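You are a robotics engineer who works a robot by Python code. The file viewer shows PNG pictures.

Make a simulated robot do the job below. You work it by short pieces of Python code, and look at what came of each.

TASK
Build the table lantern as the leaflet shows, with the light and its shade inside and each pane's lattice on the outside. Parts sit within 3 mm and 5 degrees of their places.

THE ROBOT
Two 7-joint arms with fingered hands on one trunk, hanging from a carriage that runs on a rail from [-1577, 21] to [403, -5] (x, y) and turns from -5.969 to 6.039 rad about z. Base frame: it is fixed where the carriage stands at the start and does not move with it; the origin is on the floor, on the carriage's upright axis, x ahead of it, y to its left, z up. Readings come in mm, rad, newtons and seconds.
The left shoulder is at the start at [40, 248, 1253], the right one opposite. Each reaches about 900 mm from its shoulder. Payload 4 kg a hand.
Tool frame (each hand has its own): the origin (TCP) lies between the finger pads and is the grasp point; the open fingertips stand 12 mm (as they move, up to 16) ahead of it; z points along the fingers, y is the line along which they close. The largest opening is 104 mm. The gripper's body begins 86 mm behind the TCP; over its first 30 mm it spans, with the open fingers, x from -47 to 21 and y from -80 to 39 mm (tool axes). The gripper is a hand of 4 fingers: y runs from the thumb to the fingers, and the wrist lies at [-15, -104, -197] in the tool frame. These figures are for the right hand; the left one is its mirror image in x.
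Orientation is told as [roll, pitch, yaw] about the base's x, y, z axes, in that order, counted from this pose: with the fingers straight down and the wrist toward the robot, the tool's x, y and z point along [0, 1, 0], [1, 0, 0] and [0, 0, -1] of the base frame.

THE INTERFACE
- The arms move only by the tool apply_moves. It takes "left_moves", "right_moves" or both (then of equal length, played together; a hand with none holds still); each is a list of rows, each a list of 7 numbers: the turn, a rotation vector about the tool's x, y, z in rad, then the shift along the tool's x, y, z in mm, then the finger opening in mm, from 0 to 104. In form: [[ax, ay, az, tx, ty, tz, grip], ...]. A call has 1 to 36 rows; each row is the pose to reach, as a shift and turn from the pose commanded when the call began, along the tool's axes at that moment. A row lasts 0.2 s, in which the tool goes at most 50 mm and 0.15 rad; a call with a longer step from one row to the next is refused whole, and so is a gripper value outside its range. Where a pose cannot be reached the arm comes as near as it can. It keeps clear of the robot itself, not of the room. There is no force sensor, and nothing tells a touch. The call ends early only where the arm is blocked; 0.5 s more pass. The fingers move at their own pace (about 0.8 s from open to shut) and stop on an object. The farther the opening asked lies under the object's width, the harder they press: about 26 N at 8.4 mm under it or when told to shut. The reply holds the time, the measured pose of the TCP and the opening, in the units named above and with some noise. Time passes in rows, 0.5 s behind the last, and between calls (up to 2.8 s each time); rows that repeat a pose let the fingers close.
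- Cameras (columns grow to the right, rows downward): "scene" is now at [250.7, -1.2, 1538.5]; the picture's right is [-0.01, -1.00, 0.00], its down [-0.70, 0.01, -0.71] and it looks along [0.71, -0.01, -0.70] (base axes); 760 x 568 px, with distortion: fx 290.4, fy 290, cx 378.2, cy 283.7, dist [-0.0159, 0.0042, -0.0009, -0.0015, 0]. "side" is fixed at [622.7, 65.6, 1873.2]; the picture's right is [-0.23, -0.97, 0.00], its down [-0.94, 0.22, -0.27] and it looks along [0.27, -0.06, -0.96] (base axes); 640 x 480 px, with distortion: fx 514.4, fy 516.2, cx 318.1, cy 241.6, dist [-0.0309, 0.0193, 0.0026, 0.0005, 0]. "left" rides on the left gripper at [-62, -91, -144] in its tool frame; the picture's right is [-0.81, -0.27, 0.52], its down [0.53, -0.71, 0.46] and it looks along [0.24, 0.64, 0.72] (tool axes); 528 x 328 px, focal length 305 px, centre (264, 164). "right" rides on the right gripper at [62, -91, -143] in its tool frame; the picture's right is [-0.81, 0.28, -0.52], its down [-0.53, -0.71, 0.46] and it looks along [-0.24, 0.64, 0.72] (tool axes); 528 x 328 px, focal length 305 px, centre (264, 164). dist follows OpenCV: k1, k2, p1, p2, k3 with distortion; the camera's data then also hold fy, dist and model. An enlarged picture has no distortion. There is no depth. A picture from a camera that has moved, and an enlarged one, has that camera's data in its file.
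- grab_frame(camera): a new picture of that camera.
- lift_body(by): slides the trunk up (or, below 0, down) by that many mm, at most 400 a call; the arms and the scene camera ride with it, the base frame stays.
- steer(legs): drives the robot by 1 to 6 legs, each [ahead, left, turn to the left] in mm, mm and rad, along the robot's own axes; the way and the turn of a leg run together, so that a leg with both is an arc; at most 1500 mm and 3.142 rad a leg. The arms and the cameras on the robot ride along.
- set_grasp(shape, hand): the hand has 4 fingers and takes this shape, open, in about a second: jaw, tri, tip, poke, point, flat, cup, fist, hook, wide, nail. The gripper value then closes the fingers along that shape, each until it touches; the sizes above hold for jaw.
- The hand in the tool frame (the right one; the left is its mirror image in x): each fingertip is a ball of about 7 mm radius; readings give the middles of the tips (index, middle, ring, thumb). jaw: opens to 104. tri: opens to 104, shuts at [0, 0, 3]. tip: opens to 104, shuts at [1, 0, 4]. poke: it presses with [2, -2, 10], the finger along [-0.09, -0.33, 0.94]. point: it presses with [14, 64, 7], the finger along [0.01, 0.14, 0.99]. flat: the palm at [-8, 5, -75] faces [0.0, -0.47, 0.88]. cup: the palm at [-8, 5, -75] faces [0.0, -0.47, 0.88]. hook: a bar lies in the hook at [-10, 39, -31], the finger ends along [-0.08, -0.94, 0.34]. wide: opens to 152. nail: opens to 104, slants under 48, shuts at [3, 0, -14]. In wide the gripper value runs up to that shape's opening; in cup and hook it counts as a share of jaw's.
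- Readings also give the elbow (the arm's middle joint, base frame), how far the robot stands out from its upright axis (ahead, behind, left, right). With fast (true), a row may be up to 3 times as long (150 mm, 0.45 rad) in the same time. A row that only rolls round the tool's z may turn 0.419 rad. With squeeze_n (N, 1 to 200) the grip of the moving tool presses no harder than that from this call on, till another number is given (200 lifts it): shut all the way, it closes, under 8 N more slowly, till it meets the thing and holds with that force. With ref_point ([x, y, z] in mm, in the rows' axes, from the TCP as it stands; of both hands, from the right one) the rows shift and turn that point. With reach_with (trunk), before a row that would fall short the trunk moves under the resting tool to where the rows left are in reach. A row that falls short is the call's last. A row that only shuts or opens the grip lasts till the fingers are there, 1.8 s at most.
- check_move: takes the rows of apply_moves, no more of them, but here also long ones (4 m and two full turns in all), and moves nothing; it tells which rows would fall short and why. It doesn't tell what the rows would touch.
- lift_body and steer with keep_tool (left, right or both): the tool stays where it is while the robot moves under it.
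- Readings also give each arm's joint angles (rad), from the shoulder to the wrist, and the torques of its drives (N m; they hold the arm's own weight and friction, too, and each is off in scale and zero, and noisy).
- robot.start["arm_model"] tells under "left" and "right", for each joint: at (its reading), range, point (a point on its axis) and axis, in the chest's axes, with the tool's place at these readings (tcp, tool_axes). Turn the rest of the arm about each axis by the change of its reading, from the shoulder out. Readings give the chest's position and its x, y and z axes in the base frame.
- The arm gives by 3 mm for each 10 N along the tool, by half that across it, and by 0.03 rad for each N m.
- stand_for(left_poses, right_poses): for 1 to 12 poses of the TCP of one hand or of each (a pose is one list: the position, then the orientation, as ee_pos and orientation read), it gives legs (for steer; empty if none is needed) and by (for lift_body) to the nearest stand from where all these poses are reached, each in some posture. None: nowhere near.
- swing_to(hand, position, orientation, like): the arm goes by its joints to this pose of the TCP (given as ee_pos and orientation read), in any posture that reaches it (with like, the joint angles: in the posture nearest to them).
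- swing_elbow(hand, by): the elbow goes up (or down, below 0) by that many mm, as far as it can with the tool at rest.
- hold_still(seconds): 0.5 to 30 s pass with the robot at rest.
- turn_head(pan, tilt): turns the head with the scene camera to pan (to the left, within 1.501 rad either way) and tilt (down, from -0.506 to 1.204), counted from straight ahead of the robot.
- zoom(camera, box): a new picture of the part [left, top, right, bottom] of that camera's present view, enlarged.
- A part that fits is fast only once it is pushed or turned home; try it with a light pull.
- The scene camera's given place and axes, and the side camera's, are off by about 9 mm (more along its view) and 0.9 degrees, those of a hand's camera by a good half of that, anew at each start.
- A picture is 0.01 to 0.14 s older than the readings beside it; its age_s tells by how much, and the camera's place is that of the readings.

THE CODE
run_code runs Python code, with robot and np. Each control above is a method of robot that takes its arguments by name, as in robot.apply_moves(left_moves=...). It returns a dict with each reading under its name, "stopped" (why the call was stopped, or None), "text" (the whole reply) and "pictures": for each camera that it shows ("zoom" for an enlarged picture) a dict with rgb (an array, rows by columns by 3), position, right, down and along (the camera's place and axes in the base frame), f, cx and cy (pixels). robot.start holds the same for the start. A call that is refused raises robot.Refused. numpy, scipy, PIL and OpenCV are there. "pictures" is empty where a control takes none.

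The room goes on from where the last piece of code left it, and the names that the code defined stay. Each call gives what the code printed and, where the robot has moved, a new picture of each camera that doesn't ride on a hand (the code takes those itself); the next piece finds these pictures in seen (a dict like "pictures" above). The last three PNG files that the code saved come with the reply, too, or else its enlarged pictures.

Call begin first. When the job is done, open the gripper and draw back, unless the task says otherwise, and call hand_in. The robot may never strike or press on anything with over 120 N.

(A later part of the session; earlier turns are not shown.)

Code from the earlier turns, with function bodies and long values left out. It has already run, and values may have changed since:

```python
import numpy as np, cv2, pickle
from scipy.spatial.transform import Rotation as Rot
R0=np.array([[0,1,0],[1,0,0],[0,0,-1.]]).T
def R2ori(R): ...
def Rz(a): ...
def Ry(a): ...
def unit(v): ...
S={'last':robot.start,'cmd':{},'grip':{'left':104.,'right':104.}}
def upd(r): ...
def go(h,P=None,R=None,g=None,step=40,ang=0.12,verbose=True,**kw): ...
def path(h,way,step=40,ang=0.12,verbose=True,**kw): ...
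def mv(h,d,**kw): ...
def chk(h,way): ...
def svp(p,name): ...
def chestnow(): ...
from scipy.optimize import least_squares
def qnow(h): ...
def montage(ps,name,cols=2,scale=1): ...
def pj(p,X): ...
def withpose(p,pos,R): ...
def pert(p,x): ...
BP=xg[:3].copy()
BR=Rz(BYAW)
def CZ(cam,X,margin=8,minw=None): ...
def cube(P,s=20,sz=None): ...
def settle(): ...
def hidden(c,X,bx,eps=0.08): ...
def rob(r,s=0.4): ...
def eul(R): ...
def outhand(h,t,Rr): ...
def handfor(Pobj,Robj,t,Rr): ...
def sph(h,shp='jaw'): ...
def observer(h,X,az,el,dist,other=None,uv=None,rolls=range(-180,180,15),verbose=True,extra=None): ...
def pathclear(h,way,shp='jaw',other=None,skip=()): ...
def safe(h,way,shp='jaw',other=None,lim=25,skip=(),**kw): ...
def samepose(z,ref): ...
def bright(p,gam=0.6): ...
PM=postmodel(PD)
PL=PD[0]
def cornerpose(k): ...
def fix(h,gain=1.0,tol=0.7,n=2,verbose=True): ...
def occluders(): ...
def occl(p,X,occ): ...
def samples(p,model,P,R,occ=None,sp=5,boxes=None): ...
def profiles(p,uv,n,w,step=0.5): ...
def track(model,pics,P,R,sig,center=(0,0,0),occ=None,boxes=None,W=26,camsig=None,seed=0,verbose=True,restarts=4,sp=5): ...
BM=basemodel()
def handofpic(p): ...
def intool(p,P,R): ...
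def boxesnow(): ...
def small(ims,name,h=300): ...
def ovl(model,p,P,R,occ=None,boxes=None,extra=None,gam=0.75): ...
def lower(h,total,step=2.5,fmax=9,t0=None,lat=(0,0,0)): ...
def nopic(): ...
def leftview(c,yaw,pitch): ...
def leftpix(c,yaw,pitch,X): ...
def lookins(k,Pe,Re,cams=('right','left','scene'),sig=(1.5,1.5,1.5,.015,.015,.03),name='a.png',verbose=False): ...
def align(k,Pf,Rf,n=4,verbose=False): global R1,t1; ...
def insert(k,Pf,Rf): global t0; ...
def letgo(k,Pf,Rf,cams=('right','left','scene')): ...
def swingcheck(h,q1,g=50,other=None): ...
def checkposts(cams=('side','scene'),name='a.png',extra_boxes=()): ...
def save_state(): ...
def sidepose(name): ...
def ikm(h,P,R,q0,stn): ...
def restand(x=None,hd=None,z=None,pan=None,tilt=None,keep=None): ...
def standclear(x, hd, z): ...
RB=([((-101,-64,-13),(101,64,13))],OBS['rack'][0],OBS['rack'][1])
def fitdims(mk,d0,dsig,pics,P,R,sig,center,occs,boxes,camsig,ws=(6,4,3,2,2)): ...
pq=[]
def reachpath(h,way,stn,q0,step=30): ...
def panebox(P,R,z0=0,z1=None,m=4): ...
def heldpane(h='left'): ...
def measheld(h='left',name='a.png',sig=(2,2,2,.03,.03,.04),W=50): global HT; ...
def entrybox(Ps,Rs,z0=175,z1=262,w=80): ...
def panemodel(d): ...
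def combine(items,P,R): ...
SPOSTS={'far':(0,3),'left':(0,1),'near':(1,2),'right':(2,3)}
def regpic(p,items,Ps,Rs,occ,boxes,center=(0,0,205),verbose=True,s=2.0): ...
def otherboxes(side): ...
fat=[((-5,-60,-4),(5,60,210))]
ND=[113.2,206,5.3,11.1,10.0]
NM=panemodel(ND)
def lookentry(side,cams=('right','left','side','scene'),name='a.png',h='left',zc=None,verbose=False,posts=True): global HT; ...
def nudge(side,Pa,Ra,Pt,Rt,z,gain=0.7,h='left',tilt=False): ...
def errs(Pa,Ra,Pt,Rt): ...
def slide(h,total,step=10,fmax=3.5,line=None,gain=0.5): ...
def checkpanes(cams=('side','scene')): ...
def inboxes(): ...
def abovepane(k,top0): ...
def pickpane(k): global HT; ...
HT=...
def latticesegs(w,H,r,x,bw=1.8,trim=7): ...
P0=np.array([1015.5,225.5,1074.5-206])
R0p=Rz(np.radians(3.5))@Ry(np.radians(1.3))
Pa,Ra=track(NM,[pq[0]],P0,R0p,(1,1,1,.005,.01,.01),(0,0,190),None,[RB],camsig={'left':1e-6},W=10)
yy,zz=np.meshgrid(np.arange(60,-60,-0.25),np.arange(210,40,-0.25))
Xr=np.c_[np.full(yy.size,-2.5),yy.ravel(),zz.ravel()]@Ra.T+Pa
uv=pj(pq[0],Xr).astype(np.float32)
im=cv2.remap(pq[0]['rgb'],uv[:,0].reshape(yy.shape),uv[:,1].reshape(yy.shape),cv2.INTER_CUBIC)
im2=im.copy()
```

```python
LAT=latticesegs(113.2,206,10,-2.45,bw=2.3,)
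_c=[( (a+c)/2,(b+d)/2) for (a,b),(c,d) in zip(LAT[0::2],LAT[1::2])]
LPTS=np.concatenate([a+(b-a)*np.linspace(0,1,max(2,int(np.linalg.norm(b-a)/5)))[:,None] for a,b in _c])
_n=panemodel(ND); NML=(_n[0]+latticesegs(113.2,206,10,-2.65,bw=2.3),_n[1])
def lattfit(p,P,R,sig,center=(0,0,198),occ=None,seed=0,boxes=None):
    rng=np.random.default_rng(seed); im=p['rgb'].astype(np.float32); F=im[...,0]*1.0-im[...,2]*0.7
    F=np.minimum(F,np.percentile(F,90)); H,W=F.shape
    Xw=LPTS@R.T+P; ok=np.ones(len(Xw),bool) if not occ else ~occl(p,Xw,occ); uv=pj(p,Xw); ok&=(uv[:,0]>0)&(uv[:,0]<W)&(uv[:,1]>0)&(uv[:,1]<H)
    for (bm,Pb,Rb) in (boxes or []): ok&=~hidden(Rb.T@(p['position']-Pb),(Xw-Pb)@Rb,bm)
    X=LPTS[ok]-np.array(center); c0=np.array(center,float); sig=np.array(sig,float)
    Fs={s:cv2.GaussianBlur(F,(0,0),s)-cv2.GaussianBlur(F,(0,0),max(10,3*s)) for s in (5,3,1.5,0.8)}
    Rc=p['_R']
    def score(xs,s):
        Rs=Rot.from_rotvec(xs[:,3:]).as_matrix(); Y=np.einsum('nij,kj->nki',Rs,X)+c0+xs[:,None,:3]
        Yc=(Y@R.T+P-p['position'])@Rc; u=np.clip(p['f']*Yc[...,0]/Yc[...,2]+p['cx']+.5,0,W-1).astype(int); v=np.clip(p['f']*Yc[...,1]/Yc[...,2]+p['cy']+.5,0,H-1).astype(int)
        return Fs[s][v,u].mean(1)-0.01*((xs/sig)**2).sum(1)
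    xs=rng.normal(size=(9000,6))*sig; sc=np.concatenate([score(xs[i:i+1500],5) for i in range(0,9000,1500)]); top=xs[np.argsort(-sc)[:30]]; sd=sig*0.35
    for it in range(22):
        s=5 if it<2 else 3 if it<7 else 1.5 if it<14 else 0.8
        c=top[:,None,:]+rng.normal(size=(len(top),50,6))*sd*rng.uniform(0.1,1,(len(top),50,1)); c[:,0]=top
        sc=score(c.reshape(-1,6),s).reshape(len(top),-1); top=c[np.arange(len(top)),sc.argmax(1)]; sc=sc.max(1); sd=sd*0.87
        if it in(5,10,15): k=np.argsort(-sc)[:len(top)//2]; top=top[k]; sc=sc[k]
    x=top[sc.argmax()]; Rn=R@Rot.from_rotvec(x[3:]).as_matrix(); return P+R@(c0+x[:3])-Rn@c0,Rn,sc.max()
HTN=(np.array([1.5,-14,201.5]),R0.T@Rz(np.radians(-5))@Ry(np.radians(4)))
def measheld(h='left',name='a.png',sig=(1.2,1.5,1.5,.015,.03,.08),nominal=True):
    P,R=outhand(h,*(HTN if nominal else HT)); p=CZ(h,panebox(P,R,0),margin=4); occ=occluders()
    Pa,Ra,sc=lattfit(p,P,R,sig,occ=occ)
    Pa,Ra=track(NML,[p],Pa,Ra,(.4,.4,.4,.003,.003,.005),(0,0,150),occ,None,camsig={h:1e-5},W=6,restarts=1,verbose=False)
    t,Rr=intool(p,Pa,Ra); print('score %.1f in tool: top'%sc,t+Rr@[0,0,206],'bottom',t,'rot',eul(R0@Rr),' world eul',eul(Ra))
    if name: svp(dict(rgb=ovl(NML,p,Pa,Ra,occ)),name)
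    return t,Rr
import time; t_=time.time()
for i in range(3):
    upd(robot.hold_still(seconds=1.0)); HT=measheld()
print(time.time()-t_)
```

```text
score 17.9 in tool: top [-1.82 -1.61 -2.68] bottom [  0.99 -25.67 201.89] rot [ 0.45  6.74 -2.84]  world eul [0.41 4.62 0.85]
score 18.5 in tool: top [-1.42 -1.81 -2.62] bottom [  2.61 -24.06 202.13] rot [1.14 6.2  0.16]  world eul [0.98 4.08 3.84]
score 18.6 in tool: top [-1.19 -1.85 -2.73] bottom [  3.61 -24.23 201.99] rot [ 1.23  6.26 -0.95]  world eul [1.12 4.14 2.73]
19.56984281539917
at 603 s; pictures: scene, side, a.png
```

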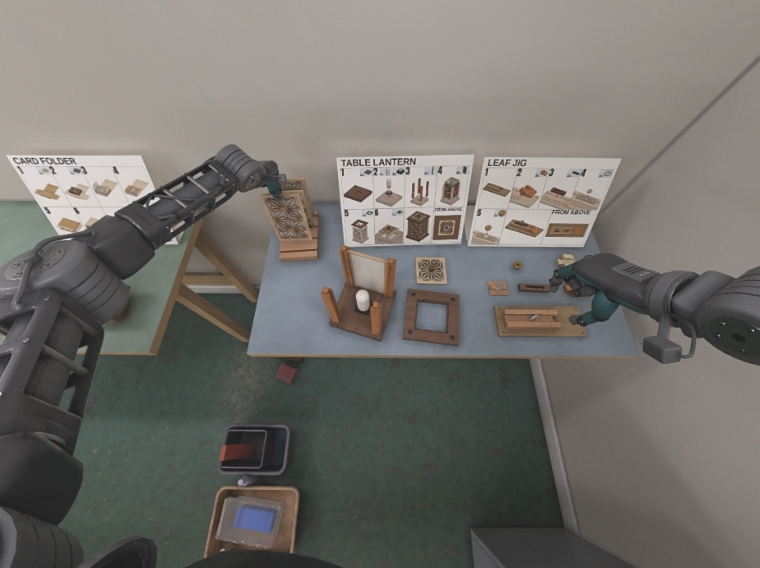

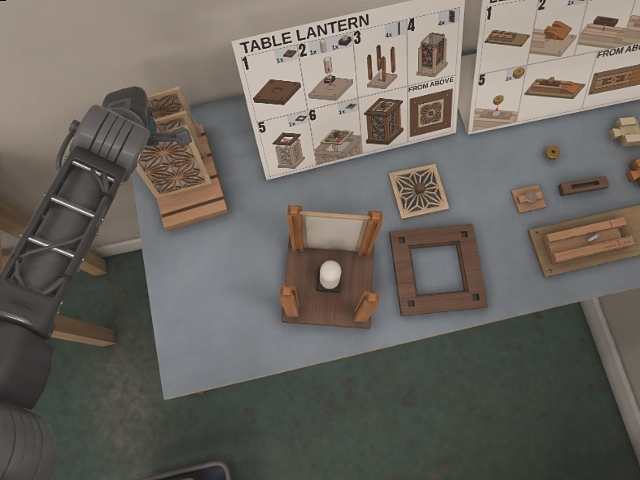

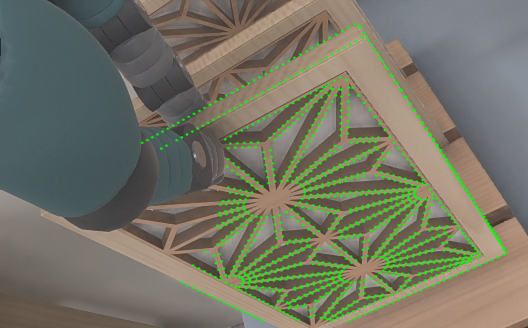

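```python
for i in range(6):
    upd(robot.hold_still(seconds=0.7)); HT=measheld(name=None); print('    ',S['last']['left_opening'],S['last']['left_fingertips'][0],S['last']['left_fingertips'][3])
nopic()
```

```text
score 17.5 in tool: top [-1.18 -1.82 -2.68] bottom [  3.61 -24.22 202.04] rot [ 1.23  6.26 -0.95]  world eul [1.12 4.15 2.74]
     0.0 [-0.9, 5.8, 3.6] [-1.2, -9.4, 3.1]
score 17.7 in tool: top [-1.17 -1.8  -2.63] bottom [  3.63 -24.21 202.09] rot [ 1.23  6.27 -0.95]  world eul [1.12 4.16 2.74]
     0.0 [-0.9, 5.8, 3.6] [-1.2, -9.4, 3.1]
score 18.1 in tool: top [-1.19 -1.83 -2.69] bottom [  3.6  -24.23 202.03] rot [ 1.23  6.26 -0.95]  world eul [1.11 4.15 2.74]
     0.0 [-0.9, 5.8, 3.6] [-1.2, -9.4, 3.1]
score 17.5 in tool: top [-1.19 -1.84 -2.71] bottom [  3.59 -24.23 202.01] rot [ 1.23  6.26 -0.95]  world eul [1.11 4.15 2.74]
     0.0 [-0.9, 5.8, 3.6] [-1.2, -9.4, 3.1]
score 17.0 in tool: top [-1.2  -1.85 -2.74] bottom [  3.59 -24.23 201.99] rot [ 1.23  6.26 -0.95]  world eul [1.12 4.15 2.74]
     0.0 [-0.9, 5.8, 3.6] [-1.2, -9.4, 3.1]
score 16.6 in tool: top [-1.19 -1.84 -2.71] bottom [  3.59 -24.23 202.01] rot [ 1.23  6.26 -0.95]  world eul [1.11 4.15 2.74]
     0.0 [-0.9, 5.8, 3.6] [-1.2, -9.4, 3.1]
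at 608 s; pictures: scene, side, n.png
```

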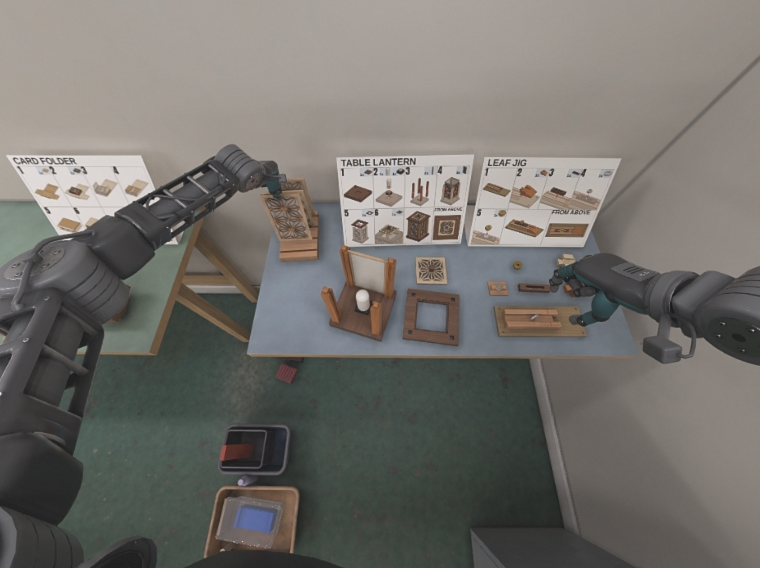

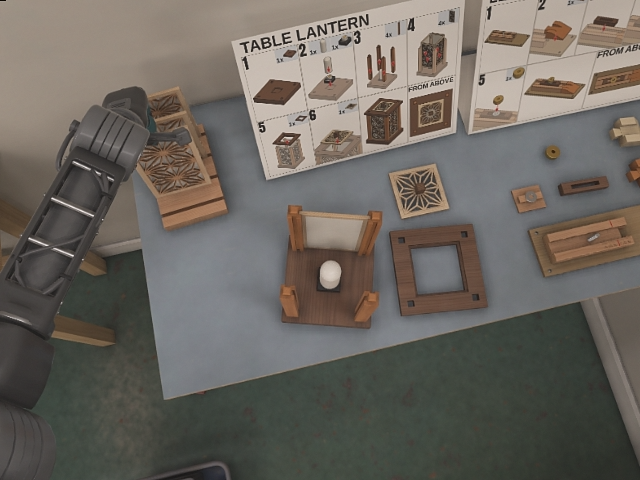

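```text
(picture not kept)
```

```python
Ph,Rh=handfor(np.array([1060,230,930.]),Rz(np.radians(3.6)),*HT)
path('left',[(S['cmd']['left'][0]+[-4,0,30],None,None),(np.array([1040,225,1250.]),Rh,None),(np.array([960,190,1350.]),Rh,None)],step=20)
HT=measheld(name=None)
Pr_,Rr_=sidepose('right'); Ph,Rh=handfor(Pr_+[0,0,250],Rr_,*HT); print(Ph,np.degrees(R2ori(Rh)))
Rm=Rz(np.radians(-30))@Rh
way=[(np.array([880,60,1350.]),Rm,None),(Ph,Rh,None),(Ph-[0,0,250],Rh,None)]
print(pathclear('left',way,'tip',sph('right','tip'))); print(chk('left',way)); nopic()
print(reachpath('left',[S['cmd']['left']]+[w[:2] for w in way],chestnow(),qnow('left')))
```

```text
left pos [ 959.4  191.1 1347.3] ori [-1.7 -6.2  4.9] open 0.0 err [-0.6  1.1 -2.7] [-0.32 -0.03  0.2 ] q [ 1.33  1.16 -1.18  1.77  0.9  -1.3   1.01] elb [ 590.  449. 1471.]
score 13.4 in tool: top [-0.93 -1.94 -2.95] bottom [  6.03 -25.05 201.64] rot [ 1.6   6.54 -2.95]  world eul [0.39 0.23 1.77]
[ 788.5   -61.8  1342.67] [-1.95 -6.44 74.85]
({'post3': 42, 'post2': 22, 'p_far': 52}, np.float64(0.0))
every row is in reach
left fingertips at the last pose, as now bent (base frame): [[793.0, -58.0, 1089.0], [778.0, -68.0, 1151.0], [761.0, -67.0, 1157.0], [788.0, -71.0, 1089.0]]
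(array([0.  , 0.17]), [array([ 2.11,  0.59, -2.15,  1.76,  1.31, -1.63,  2.15]), array([ 2.17,  0.03, -2.28,  1.44,  1.95, -1.76,  2.66]), array([ 1.51,  0.04, -2.15,  1.21,  1.44, -1.71,  2.82])])
at 611 s; pictures: scene, side, n.png
```

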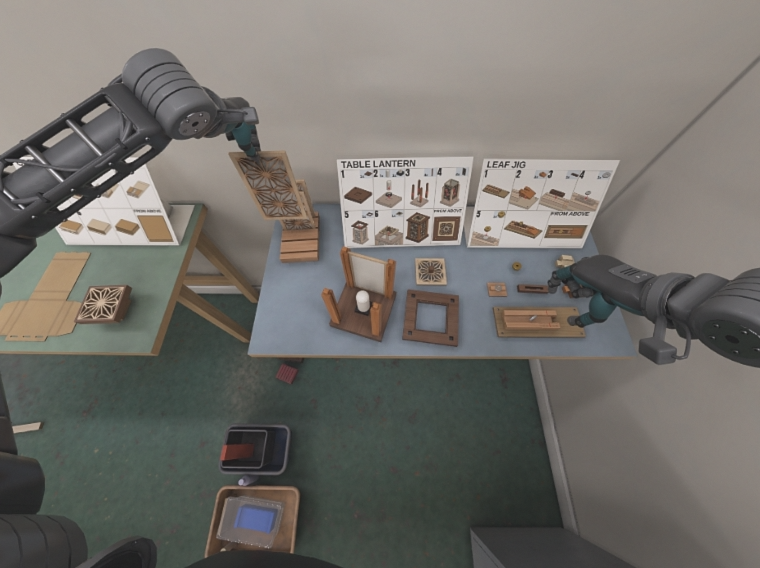

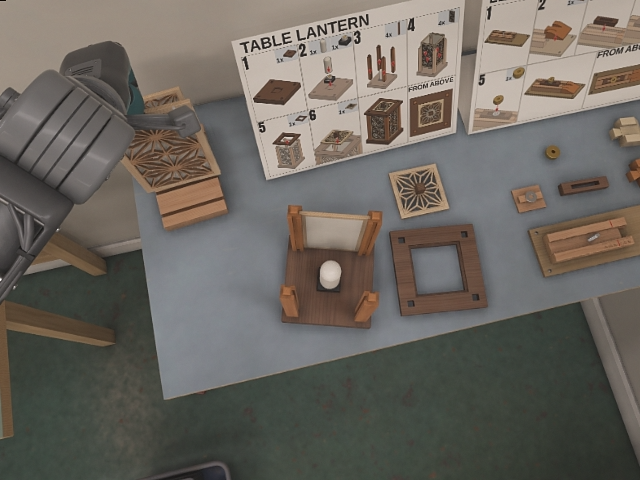

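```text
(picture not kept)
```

```python
path('left',way[:2],step=20,ang=0.07); fix('left')
HT=measheld()
Xo=Pr_+[0,0,215]
for az,el,d in [(-150,20,300),(-170,20,300),(-130,20,300),(-110,15,300),(-150,10,320),(-60,20,300),(-30,25,300)]:
    o=observer('right',Xo,az,el,d,other=sph('left','tip')+[(c-[0,0,250],r) for c,r in sph('left','tip')]+[(c-[0,0,125],r) for c,r in sph('left','tip')])
    if o: print(az,el,d,pathclear('right',[(o[0],o[1],None)],'tip',sph('left','tip')),chk('right',[(o[0],o[1],None)]).split('\n')[0])
```

```text
left pos [ 789.8  -59.9 1341.3] ori [-2.1 -6.5 74.7] open 0.0 err [ 1.3   1.9  -1.37] [-0.01 -0.17 -0.16] q [ 1.93  0.19 -1.95  1.45  1.64 -2.02  2.72] elb [ 660.  162. 1598.]
left pos [ 788.4  -61.7 1341.9] ori [-1.6 -6.2 74.9] open 0.0 err [-0.1   0.1  -0.77] [-0.1   0.38  0.07] q [ 1.96  0.17 -2.    1.44  1.69 -1.98  2.72] elb [ 658.  157. 1610.]
score 17.3 in tool: top [-1.09 -1.96 -2.46] bottom [  4.69 -24.8  202.19] rot [ 1.35  6.43 -2.33]  world eul [ 0.03  0.1  72.22]
observer [ 682.4  -174.65 1093.03] [ 55. -11. -23.] clear 78 margin 0.53 [ 0.96  0.87 -1.85  1.93  2.33  0.59 -0.18]
-150 20 300 ({}, np.float64(0.0)) every row is in reach
observer [ 652.65 -135.2  1095.69] [ 52. -14. -41.] clear 86 margin 0.42 [ 0.55  0.73 -1.56  2.05 -0.72 -1.07  2.58]
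-170 20 300 ({}, np.float64(0.0)) every row is in reach
observer [ 736.01 -208.56 1100.81] [ 48. -18.   2.] clear 73 margin 0.58 [ 1.22  0.79 -1.99  1.59  1.08  0.32  0.98]
-130 20 300 ({}, np.float64(0.0)) every row is in reach
observer [ 782.71 -216.31 1083.04] [ 56. -17.  18.] clear 84 margin 0.61 [ 0.69  0.39 -0.87  0.91  2.25 -0.99 -0.81]
-110 15 300 ({}, np.float64(0.0)) every row is in reach
observer [ 684.12 -199.84 1095.9 ] [ 43. -36. -11.] clear 72 margin 0.67 [ 0.67  0.91 -1.56  1.84  1.71  0.55 -0.2 ]
-150 10 320 ({}, np.float64(0.0)) every row is in reach
no observer pose
no observer pose
at 617 s; pictures: scene, side, a.png
```

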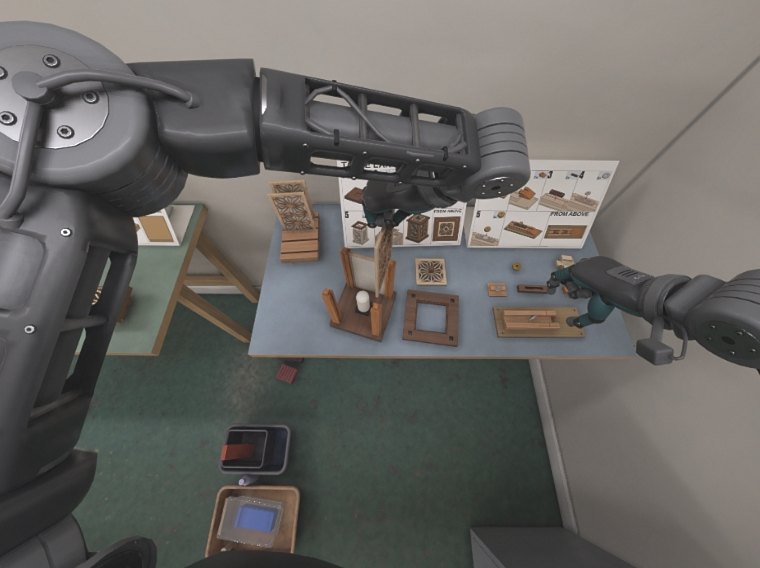

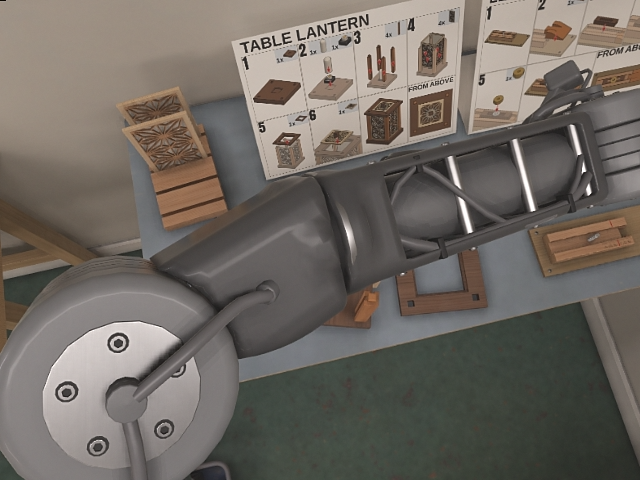

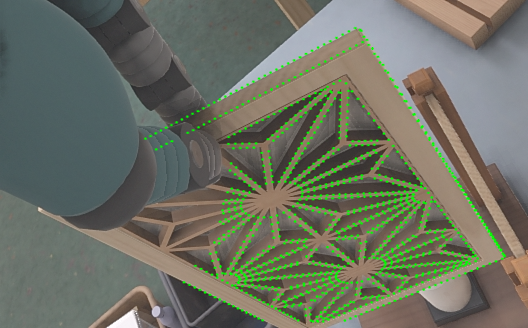

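```python
oth=sph('left','tip')+[(c-[0,0,250],r) for c,r in sph('left','tip')]+[(c-[0,0,125],r) for c,r in sph('left','tip')]
o=observer('right',Xo,-116,16,320,other=oth)
safe('right',[(o[0],o[1],None)],'tip',other=sph('left','tip')); settle()
def lookentry(side,cams=('right','left','scene'),name='a.png',h='left',verbose=False,posts=False):
    global HT
    Ps,Rs=sidepose(side); settle(); occ=occluders()
    # pane in hand first, by its lattice
    P,R=heldpane(h); ph=CZ(h,panebox(P,R,0),margin=4); pb=[(PM[1],*cornerpose(k)) for k in range(4)]
    Pa,Ra,sc=lattfit(ph,P,R,(.8,.8,.8,.008,.015,.05),occ=occ,boxes=pb)
    Pp,Rp=track(NML,[ph],Pa,Ra,(.4,.4,.4,.003,.003,.005),(0,0,150),occ,pb,camsig={h:1e-5},W=6,restarts=1,verbose=False)
    Th=intool(ph,Pp,Rp); zb=(Rs.T@(Pp-Ps))[2]
    pe={c:CZ(c,entrybox(Ps,Rs,max(min(175,zb-15),-10),max(zb+30,235)),margin=3) for c in cams}
    items=[(PM,*cornerpose(k)) for k in range(4)]; inb=inboxes()
    pr={c:regpic(p,items,Ps,Rs,occ,[(BM[1],BP,BR),(fat,Pp,Rp)]+inb,verbose=verbose) for c,p in pe.items()}
    full={c:samepose(CZ(c,panebox(Pp,Rp),margin=3),pr[c]) for c in cams if c!='right'}
    Ph,Rh=handofpic(pr[h]); Pq,Rq=Ph+Rh@Th[0],Rh@Th[1]
    if verbose: print('by hand cam',Rs.T@(Pq-Ps),eul(Rs.T@Rq),'score',sc)
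    pics=list(pr.values())+list(full.values()); cs={c:2e-4 for c in pr}
    Pa,Ra=track(NML,pics,Pq,Rq,(1,1,1,.004,.005,.006),(0,0,0),occ,boxesnow()+inb,camsig=cs,W=14,verbose=verbose,restarts=2,sp=7)
    HT=Th
    print('pane rel',Rs.T@(Pa-Ps),eul(Rs.T@Ra),'top',Rs.T@(Pa+Ra@[0,0,206]-Ps),'inhand',eul(R0@Th[1]),round(float((Th[0]+Th[1]@[0,0,206])[2]),1))
    tops={}; pp={}
    for k in SPOSTS[side]:
        Pk,Rk=cornerpose(k)
        if posts:
            bx=[(BM[1],BP,BR),(NM[1],Pa,Ra)]+inb+[(PM[1],*cornerpose(j)) for j in range(4) if j!=k]
            Pk,Rk=track(PM,list(pr.values()),Pk,Rk,(.5,.5,.2,.004,.004,.03),(0,0,PL),occ,bx,camsig={c:5e-5 for c in pr},verbose=False,restarts=2,W=12)
        pp[k]=(Pk,Rk); tp=Rs.T@(Pk+Rk@[0,0,PL]-Ps); tops[k]=tp
        s=np.sign(tp[1]); ce=Rs.T@(Pa+Ra@[0,s*ND[0]/2,max(0,PL-(Rs.T@(Pa-Ps))[2])]-Ps)
        if posts: print(' post',k,'top',tp,'yaw',eul(cornerpose(k)[1].T@Rk)[2],'edge-groove dx %.2f  gap %.2f'%(ce[0]-tp[0],abs(tp[1])-6.55-abs(ce[1])))
    if name:
        ims=[]
        for p in pr.values():
            q=dict(p); q['rgb']=ovl(NM,q,Pa,Ra,occ,boxesnow()+inb)
            for k in SPOSTS[side]: q['rgb']=ovl(PM,q,*pp[k],occ,[(NM[1],Pa,Ra)]+inb,gam=1)
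            ims.append(q['rgb'])
        small(ims[:3],name,328)
    a,b=sorted(tops.values(),key=lambda t:t[1]); mid=(a+b)/2; yaw=-np.arctan2(b[0]-a[0],b[1]-a[1])
    return Pa,Ra,Ps+Rs@[mid[0],mid[1],0],Rs@Rz(yaw)
Ph,Rh=handfor(Pr_+[0,0,232],Rr_,*HT); go('left',Ph,Rh,step=10,verbose=False); fix('left')
Pa,Ra,Pt,Rt=lookentry('right',verbose=True,posts=True)
```

```text
observer [ 769.71 -234.62 1101.77] [ 47. -25.  19.] clear 72 margin 0.63 [ 0.58  0.53 -0.82  1.17  2.23 -0.84 -0.9 ]
path {} 0.0 every row is in reach
right pos [ 767.4 -235.7 1102.6] ori [ 47.3 -25.2  18.9] open 44.3 err [-2.31 -1.08  0.83] [ 0.09 -0.09  0.27] q [ 0.7   0.6  -1.05  1.17  2.48 -0.77 -1.  ] elb [ 349. -467. 1290.]
left pos [ 787.5  -61.2 1325.4] ori [-1.6 -6.2 74.3] open 0.0 err [-0.83  0.59  0.24] [-0.17  0.06  0.12] q [ 2.    0.14 -2.08  1.45  1.74 -1.9   2.71] elb [ 654.  151. 1615.]
  reg right [-3.48 -1.28 -0.69] refcam right 722 [ 0.01 -0.16 -0.01] [-0.51 -0.06 -0.17] 0.29
  reg left [-0.98 -0.28  4.63] refcam left 184 [-0.03  0.35 -0.01] [ 0.56 -0.01 -0.6 ] 0.32
  reg scene [-0.25 -0.45  0.75] refcam scene 948 [-0.05 -0.01 -0.11] [-0.06  0.1  -0.03] 0.26
by hand cam [  2.06  -0.76 228.89] [-0.4  -0.07 -0.05] score 16.032331439073115
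track 4.56 [('right', 305, 0.57, [0.1, -0.1]), ('left', 1301, 0.12, [-0.0, 0.2]), ('scene', 925, 0.63, [0.2, -0.2]), ('left', 956, 0.17, [-0.1, -0.1]), ('scene', 833, 0.62, [-0.0, -0.2])]
pane rel [  1.7   -1.05 229.92] [-0.39 -0.15 -0.06] top [  1.16   0.35 435.92] inhand [ 1.19  6.39 -2.38] -2.4
 post 2 top [  0.07  64.41 206.84] yaw 1.55 edge-groove dx 1.69  gap 2.31
 post 3 top [  0.06 -64.15 206.78] yaw 0.33 edge-groove dx 1.58  gap -0.04
at 623 s; pictures: scene, side, a.png
```

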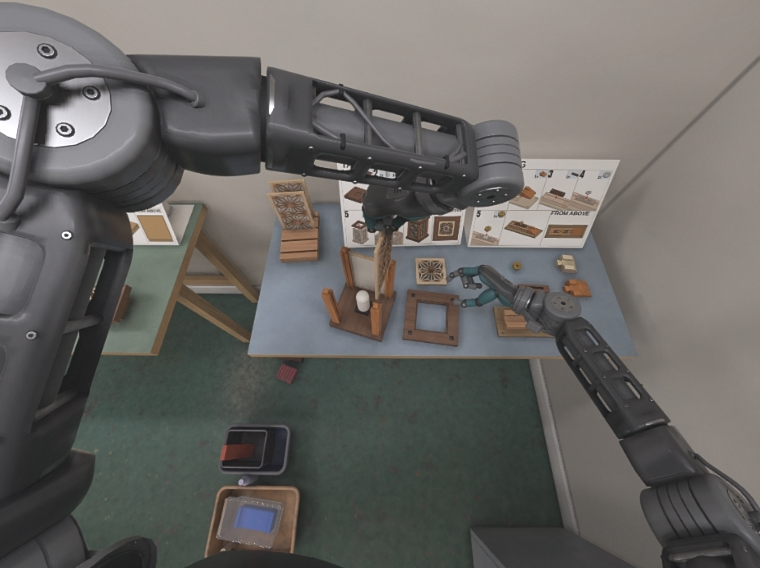

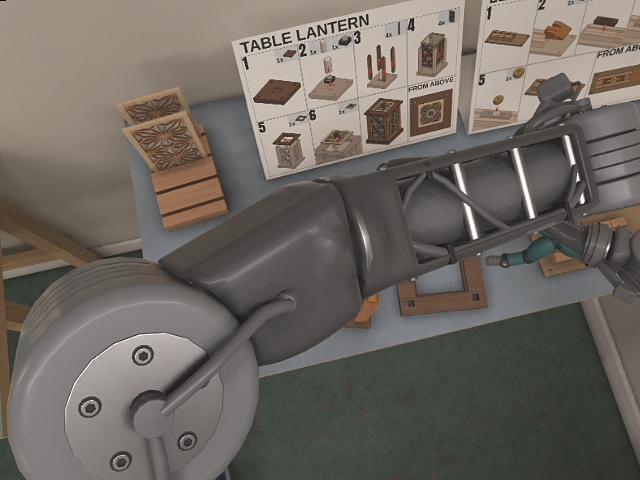

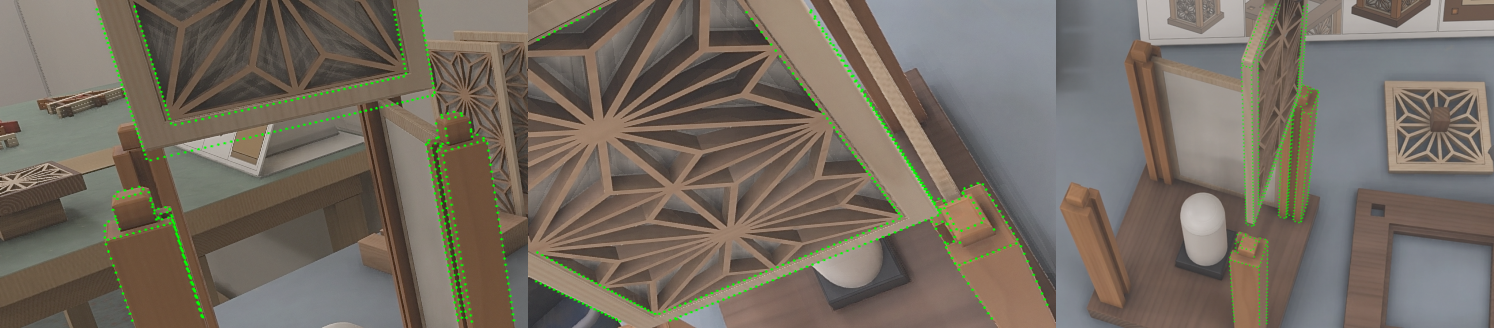

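```python
def edgepts(p,q,m,P,R,occ,boxes,w,sp=6,thr=2.5):
    X,n,K=samples(q,m,P,R,occ,sp,boxes)
    if len(X)<3: return None
    uv=pj(q,X@R.T+P); ts,g=profiles(p,uv,n,w+1); loc=np.zeros_like(g,bool); loc[:,1:-1]=(g[:,1:-1]>=g[:,:-2])&(g[:,1:-1]>=g[:,2:])
    gw=g*loc*np.exp(-0.5*(ts/(0.9*w))**2); j=np.clip(gw.argmax(1),1,len(ts)-2); r_=np.arange(len(j)); ok=(gw[r_,j]>0)&(g[r_,j]>thr)
    den=g[r_,j-1]-2*g[r_,j]+g[r_,j+1]; off=np.where(den<0,0.25*(g[r_,j-1]-g[r_,j+1])/np.minimum(den,-1e-9),0)
    return X[ok],(uv+n*(ts[j]+off)[:,None])[ok],n[ok],np.minimum(1,g[r_,j]/10)[ok]
def bundle(pics,fixed,models,P,R,occ,boxes,ws=(4,3,2,2),sig=(3,3,3,.02,.02,.02),csig=(3,3,3,.003,.003,.003),verbose=True,c0=(0,0,0),own=None):
    # pics of the same camera share one pose correction; fixed=(model,P,R); models: per picture model of the moving part
    cams=sorted({p['cam'] for p in pics}); x=np.zeros(6+6*len(cams)); S_=np.r_[sig,np.tile(csig,len(cams))]; c0=np.array(c0,float)
    def un(x):
        Rn=R@Rot.from_rotvec(x[3:6]).as_matrix()
        return P+R@(c0+x[:3])-Rn@c0,Rn,[pert(p,x[6+6*cams.index(p['cam']):12+6*cams.index(p['cam'])]) for p in pics]
    for w in ws:
        Pn,Rn,qs=un(x); D=[]
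        for p,q,m in zip(pics,qs,models):
            ww=w*max(1,p['f']/1300)
            D.append((edgepts(p,q,m,Pn,Rn,occ,boxes+[(fixed[0][1],fixed[1],fixed[2])],ww),edgepts(p,q,*fixed,occ,boxes+[(own or m[1],Pn,Rn)],ww)))
        def res(x,raw=False):
            Pn,Rn,qs=un(x); out=[]
            for q,(a,b) in zip(qs,D):
                for e,(Pp,Rp) in ((a,(Pn,Rn)),(b,fixed[1:])):
                    if e is None or not len(e[0]): out.append(np.zeros(0)); continue
                    r=((pj(q,e[0]@Rp.T+Pp)-e[1])*e[2]).sum(1); out.append(r if raw else rob(r*e[3],w/5)*0.5*min(1,np.sqrt(300/len(r))))
            return out if raw else np.concatenate(out+[x/S_])
        x=least_squares(res,x,x_scale=S_,max_nfev=15).x
    if verbose:
        r=res(x,True); print('  bundle',[(p['cam'],len(r[2*i]),round(float(np.median(np.abs(r[2*i]))),2) if len(r[2*i]) else 0,len(r[2*i+1]),round(float(np.median(np.abs(r[2*i+1]))),2) if len(r[2*i+1]) else 0) for i,p in enumerate(pics)])
    return un(x)
def lookentry(side,cams=('right','left','scene'),name='a.png',h='left',verbose=False):
    global HT
    Ps,Rs=sidepose(side); settle(); occ=occluders(); inb=inboxes()
    P,R=heldpane(h); ph=CZ(h,panebox(P,R,0),margin=4); pb=[(PM[1],*cornerpose(k)) for k in range(4)]
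    Pa,Ra,sc=lattfit(ph,P,R,(.8,.8,.8,.008,.015,.05),occ=occ,boxes=pb)
    Pp,Rp=track(NML,[ph],Pa,Ra,(.4,.4,.4,.003,.003,.005),(0,0,150),occ,pb,camsig={h:1e-5},W=6,restarts=1,verbose=False)
    Th=intool(ph,Pp,Rp); zb=(Rs.T@(Pp-Ps))[2]; HT=Th
    pe={c:CZ(c,entrybox(Ps,Rs,max(min(165,zb-25),-10),max(zb+45,245)),margin=3) for c in cams}
    items=[(PM,*cornerpose(k)) for k in range(4)]; M=combine(items,Ps,Rs)
    pr={c:regpic(p,items,Ps,Rs,occ,[(BM[1],BP,BR),(fat,Pp,Rp)]+inb,verbose=verbose) for c,p in pe.items() if c!=h}
    mod=lambda p:NML if p['cam'] in('left','right') else NM
    Pq,Rq=track(NM,list(pr.values()),Pp,Rp,(2.5,2.5,2.5,.003,.003,.003),(0,0,0),occ,boxesnow()+inb,camsig={c:1e-4 for c in pr},W=26,verbose=verbose)
    if verbose: print('  raw',Rs.T@(Pp-Ps),'outside cams',Rs.T@(Pq-Ps))
    D=Rq@Rp.T; l0=withpose(pe[h],Pq+D@(ph['position']-Pp),D@ph['_R']); pr[h]=l0
    pics=[pr[c] for c in cams]+[samepose(ph,l0)]
    Pa,Ra,qs=bundle(pics,(M,Ps,Rs),[mod(p) for p in pics],Pq,Rq,occ,[(BM[1],BP,BR)]+inb,verbose=verbose)
    print('pane rel',Rs.T@(Pa-Ps),eul(Rs.T@Ra),'top',Rs.T@(Pa+Ra@[0,0,206]-Ps),'inhand',eul(R0@Th[1]),round(float((Th[0]+Th[1]@[0,0,206])[2]),1))
    if name:
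        ims=[]
        for p in qs[:len(cams)]:
            q=dict(p); q['rgb']=ovl(NM,q,Pa,Ra,occ,boxesnow()+inb); q['rgb']=ovl(M,q,Ps,Rs,occ,[(NM[1],Pa,Ra)]+inb,gam=1); ims.append(q['rgb'])
        small(ims[:3],name,328)
    return Pa,Ra,Ps,Rs
Pa,Ra,Pt,Rt=lookentry('right',verbose=True)
```

```text
reg right [-3.66 -1.18 -0.54] refcam right 684 [-0.04 -0.12 -0.12] [-0.37  0.15 -0.26] 0.26
  reg scene [-0.19 -0.47  0.55] refcam scene 942 [-0.11  0.   -0.06] [-0.06  0.17 -0.04] 0.28
track 4.98 [('right', 192, 0.28, [0.0, -0.0]), ('scene', 386, 0.26, [0.0, 0.0])]
  raw [  1.16  -1.1  233.6 ] outside cams [  1.29  -0.97 233.1 ]
  bundle [('right', 462, 0.16, 592, 0.24), ('left', 1566, 0.09, 204, 0.48), ('scene', 322, 0.25, 787, 0.26), ('left', 1127, 0.18, 159, 0.43)]
pane rel [  1.19  -0.83 233.07] [-0.16  0.01 -0.06] top [  1.22  -0.25 439.07] inhand [ 1.2   6.39 -2.38] -2.4
at 624 s; pictures: scene, side, a.png
```

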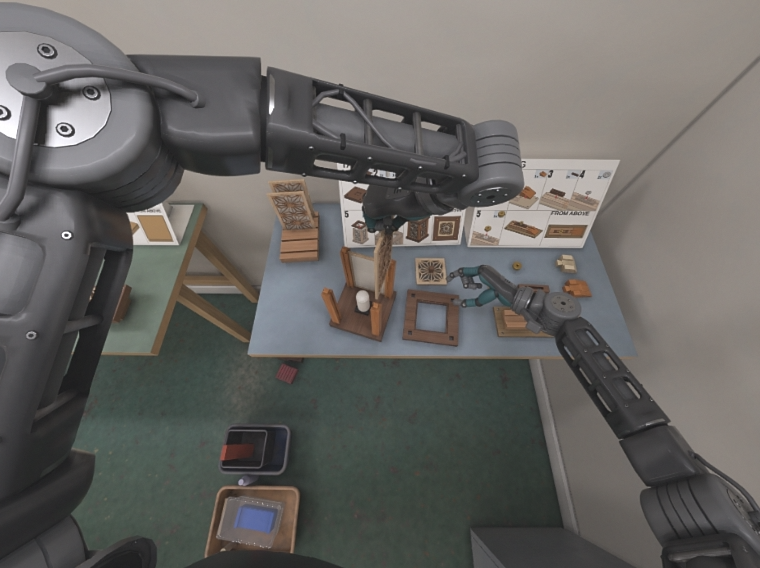

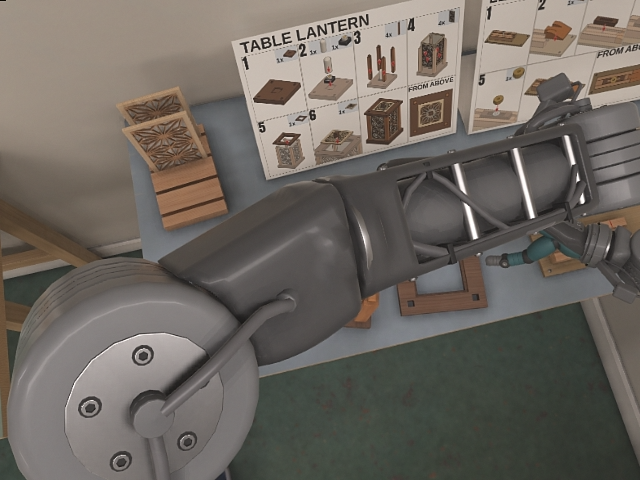

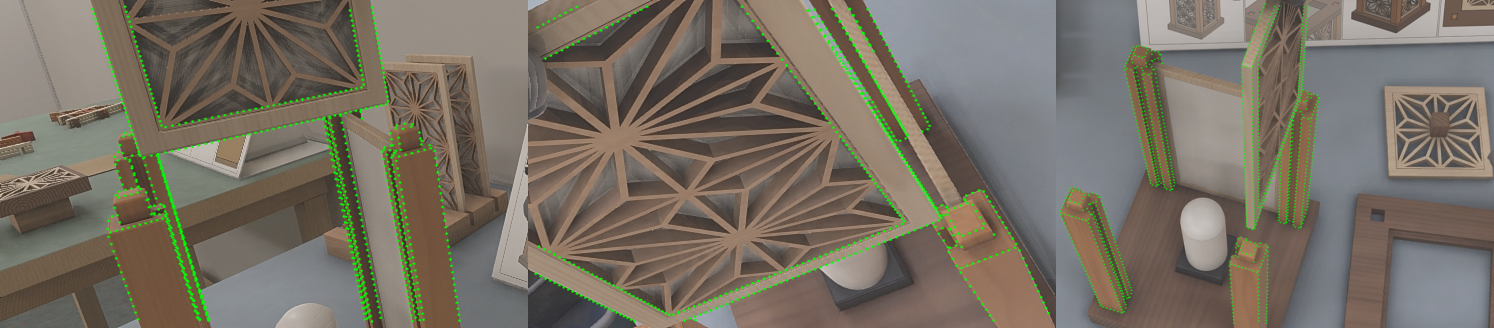

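```python
def align(side,state,cams,n=9,tolx=0.55,toly=0.85):
    Pa,Ra,Pt,Rt=state
    for i in range(n):
        e=errs(Pa,Ra,Pt,Rt); print('   err',np.round(e,2))
        if max(abs(e[0]),abs(e[1]))<tolx and abs(e[2])<toly and e[3]<210.3: print('aligned'); break
        z=e[3]
        zn=222 if z>225 else (max(209,z-6) if (z>214 and abs(e[2])<1.4) else (max(209,z-2.5) if z<=214 else z))
        nudge(side,Pa,Ra,Pt,Rt,zn,gain=0.8 if z>225 else 0.6,tilt=z>225)
        Pa,Ra,Pt,Rt=lookentry(side,cams)
    return Pa,Ra,Pt,Rt
Pa,Ra,Pt,Rt=align('right',(Pa,Ra,Pt,Rt),('right','left','scene'))
```

```text
err [  1.13   1.25  -0.83 232.9 ]
pane rel [ -0.14   0.16 222.34] [ 0.15  0.07 -0.36] top [  0.09  -0.38 428.34] inhand [ 1.18  6.38 -2.38] -2.4
   err [ -0.5    0.21   0.16 222.19]
pane rel [ -0.46   0.43 215.67] [ 0.02  0.   -0.69] top [ -0.45   0.37 421.67] inhand [ 1.07  6.32 -2.73] -2.7
   err [ -1.15   0.22   0.43 215.65]
pane rel [ -1.45   0.13 208.42] [ 0.13  0.03 -0.19] top [ -1.34  -0.35 414.42] inhand [ 1.07  6.33 -2.72] -2.6
   err [ -1.63  -1.26   0.13 208.28]
pane rel [ -0.48   0.45 209.36] [ 0.08  0.04 -0.19] top [ -0.36   0.17 415.36] inhand [ 1.07  6.34 -2.73] -2.6
   err [ -0.67  -0.3    0.45 209.28]
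pane rel [ -0.13  -0.03 209.69] [0.2  0.05 0.3 ] top [  0.04  -0.74 415.69] inhand [ 1.07  6.33 -2.73] -2.6
   err [  0.16  -0.42  -0.03 209.5 ]
aligned
at 630 s; pictures: scene, side, a.png
```

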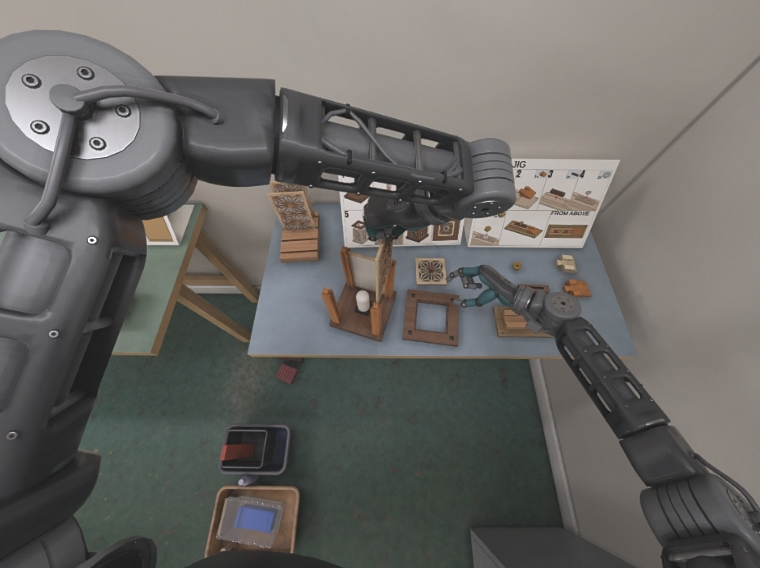

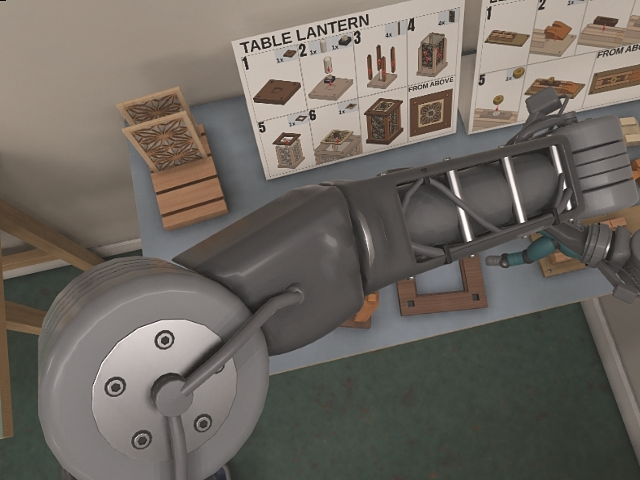

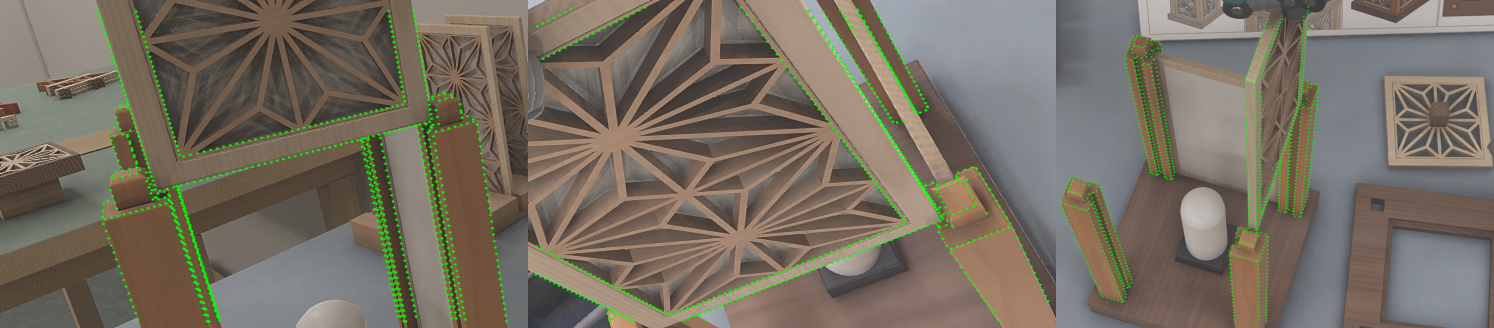

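```python
done,t0=lower('left',7.2,step=1.8,fmax=3.0,lat=Rt@[0.3,0,0])
Pa,Ra,Pt,Rt=lookentry('right')
```

```text
(1.8, np.float64(3.1), [-0.4, -0.1, 1.0])
    (3.6, np.float64(4.8), [0.0, 0.5, 0.8])
    (5.4, np.float64(5.8), [-0.2, 0.4, 1.3])
    (7.2, np.float64(7.0), [-1.0, 0.1, 3.4])
pane rel [  0.69  -8.44 206.01] [-3.12 -0.35  0.34] top [ -0.65   2.75 411.7 ] inhand [-1.32  6.12 -2.14] -2.3
at 634 s; pictures: scene, side, a.png
```

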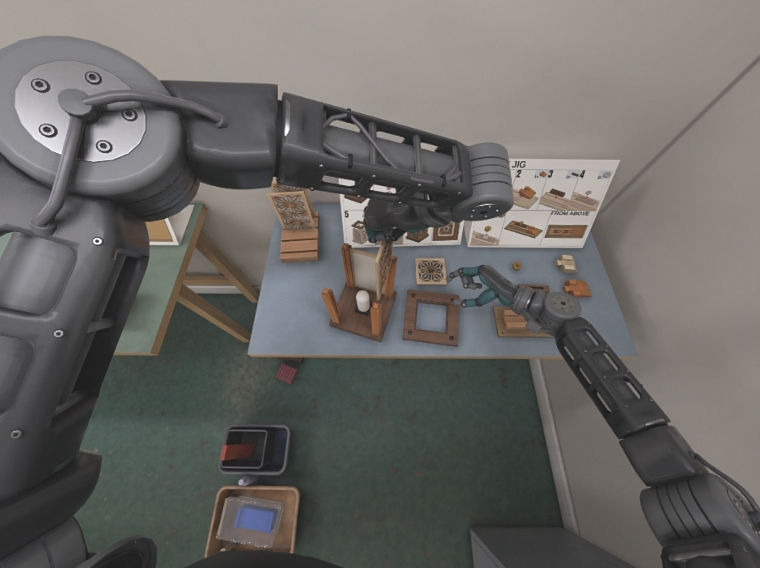

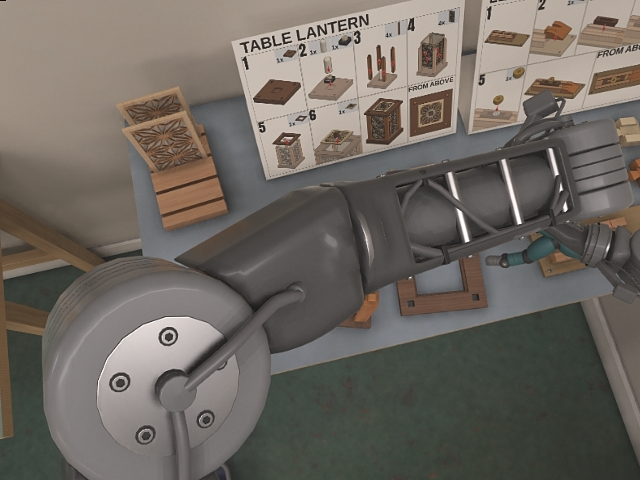

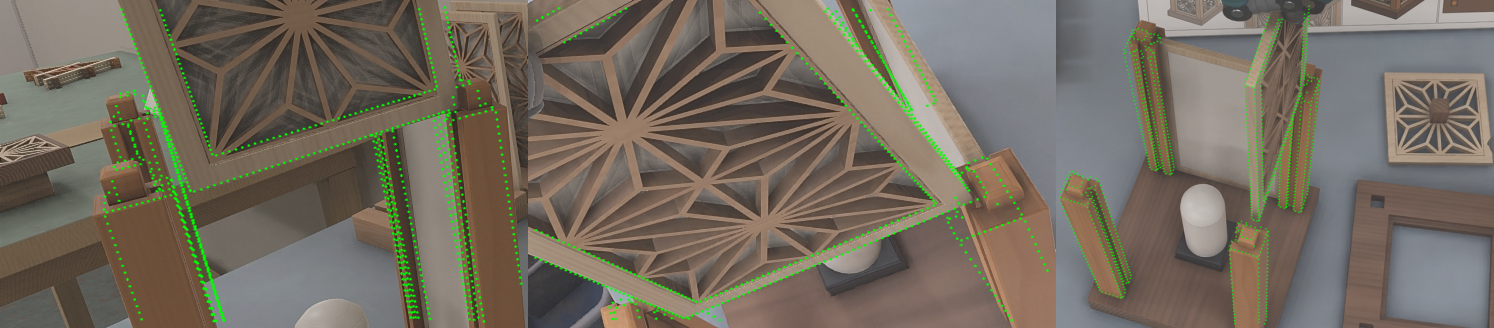

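```python
P3=cornerpose(3)[0]+[8,-3,210]; P2=cornerpose(2)[0]+[0,0,210]
a=[CZ('right',cube(P3,22),margin=2),CZ('right',cube(P2,22),margin=2),CZ('left',cube(P3,22),margin=2),CZ('left',cube(P2,22),margin=2)]
montage([bright(p,0.7) for p in a],'a.png',2)
svp(bright(CZ('scene',np.r_[cube(P3,20),cube(P2,20)],margin=2),0.7),'b.png')
```

```text
at 634 s; pictures: a.png, b.png
```

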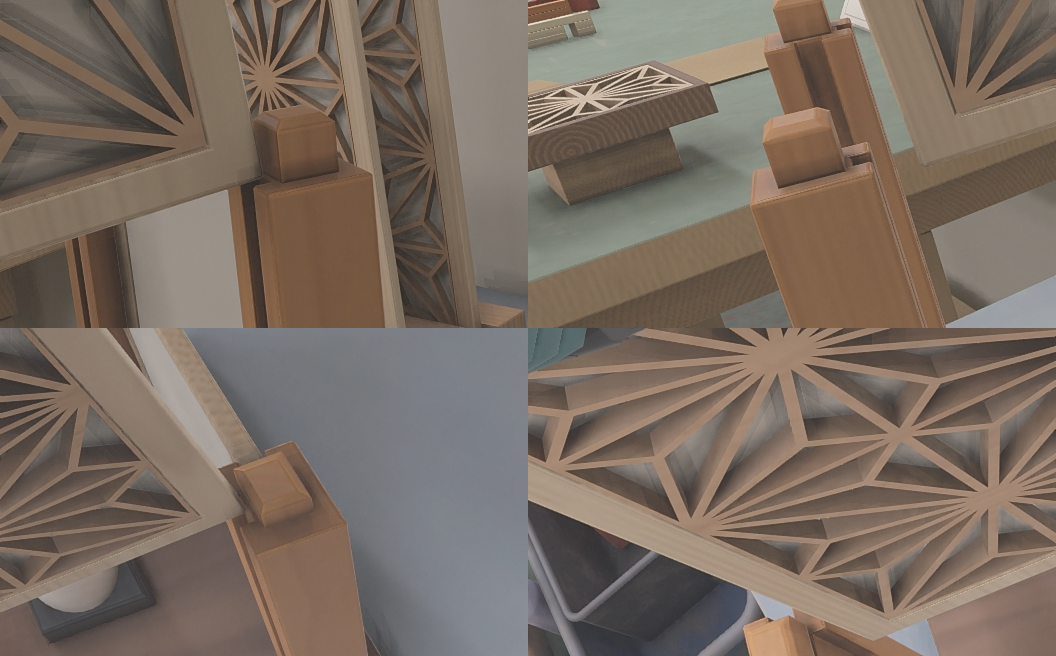

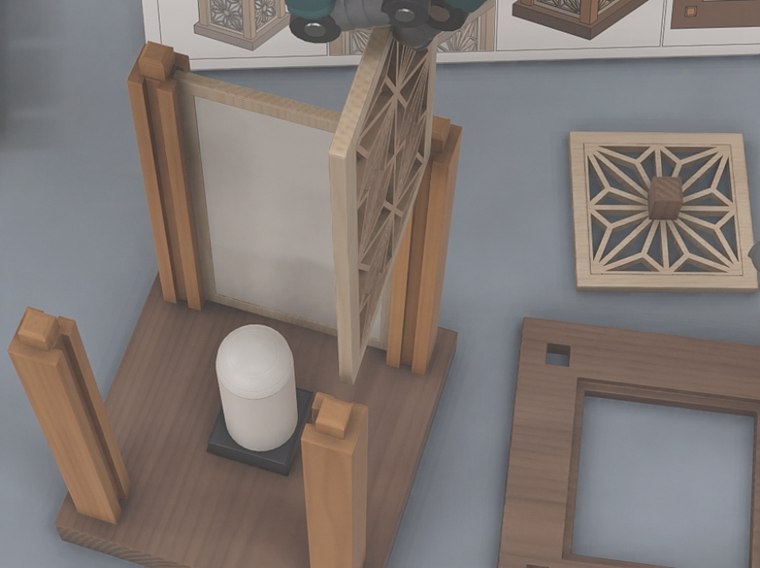

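```python
mv('left',np.array([0,0,4])+Rt@[0,1,0],step=1.3,verbose=False)
mv('left',np.array([0,0,4])+Rt@[0,3,0],step=1.3,verbose=False)
settle(); HT=measheld(name=None,nominal=False,sig=(.8,.8,.8,.03,.015,.05))
Pp,Rp=heldpane(); print(Rt.T@(Pp-Pt),eul(Rt.T@Rp))
a=[CZ('right',entrybox(Pt,Rt,165,250),margin=2),CZ('scene',entrybox(Pt,Rt,0,250),margin=2)]; small(a,'a.png',400)
```

```text
score 16.5 in tool: top [-0.98 -2.39 -2.6 ] bottom [  2.05 -24.94 202.14] rot [ 0.52  6.32 -2.91]  world eul [-0.51 -0.06 71.8 ]
[ -1.49   2.06 211.24] [-0.47  0.13  0.32]
at 637 s; pictures: scene, side, a.png
```

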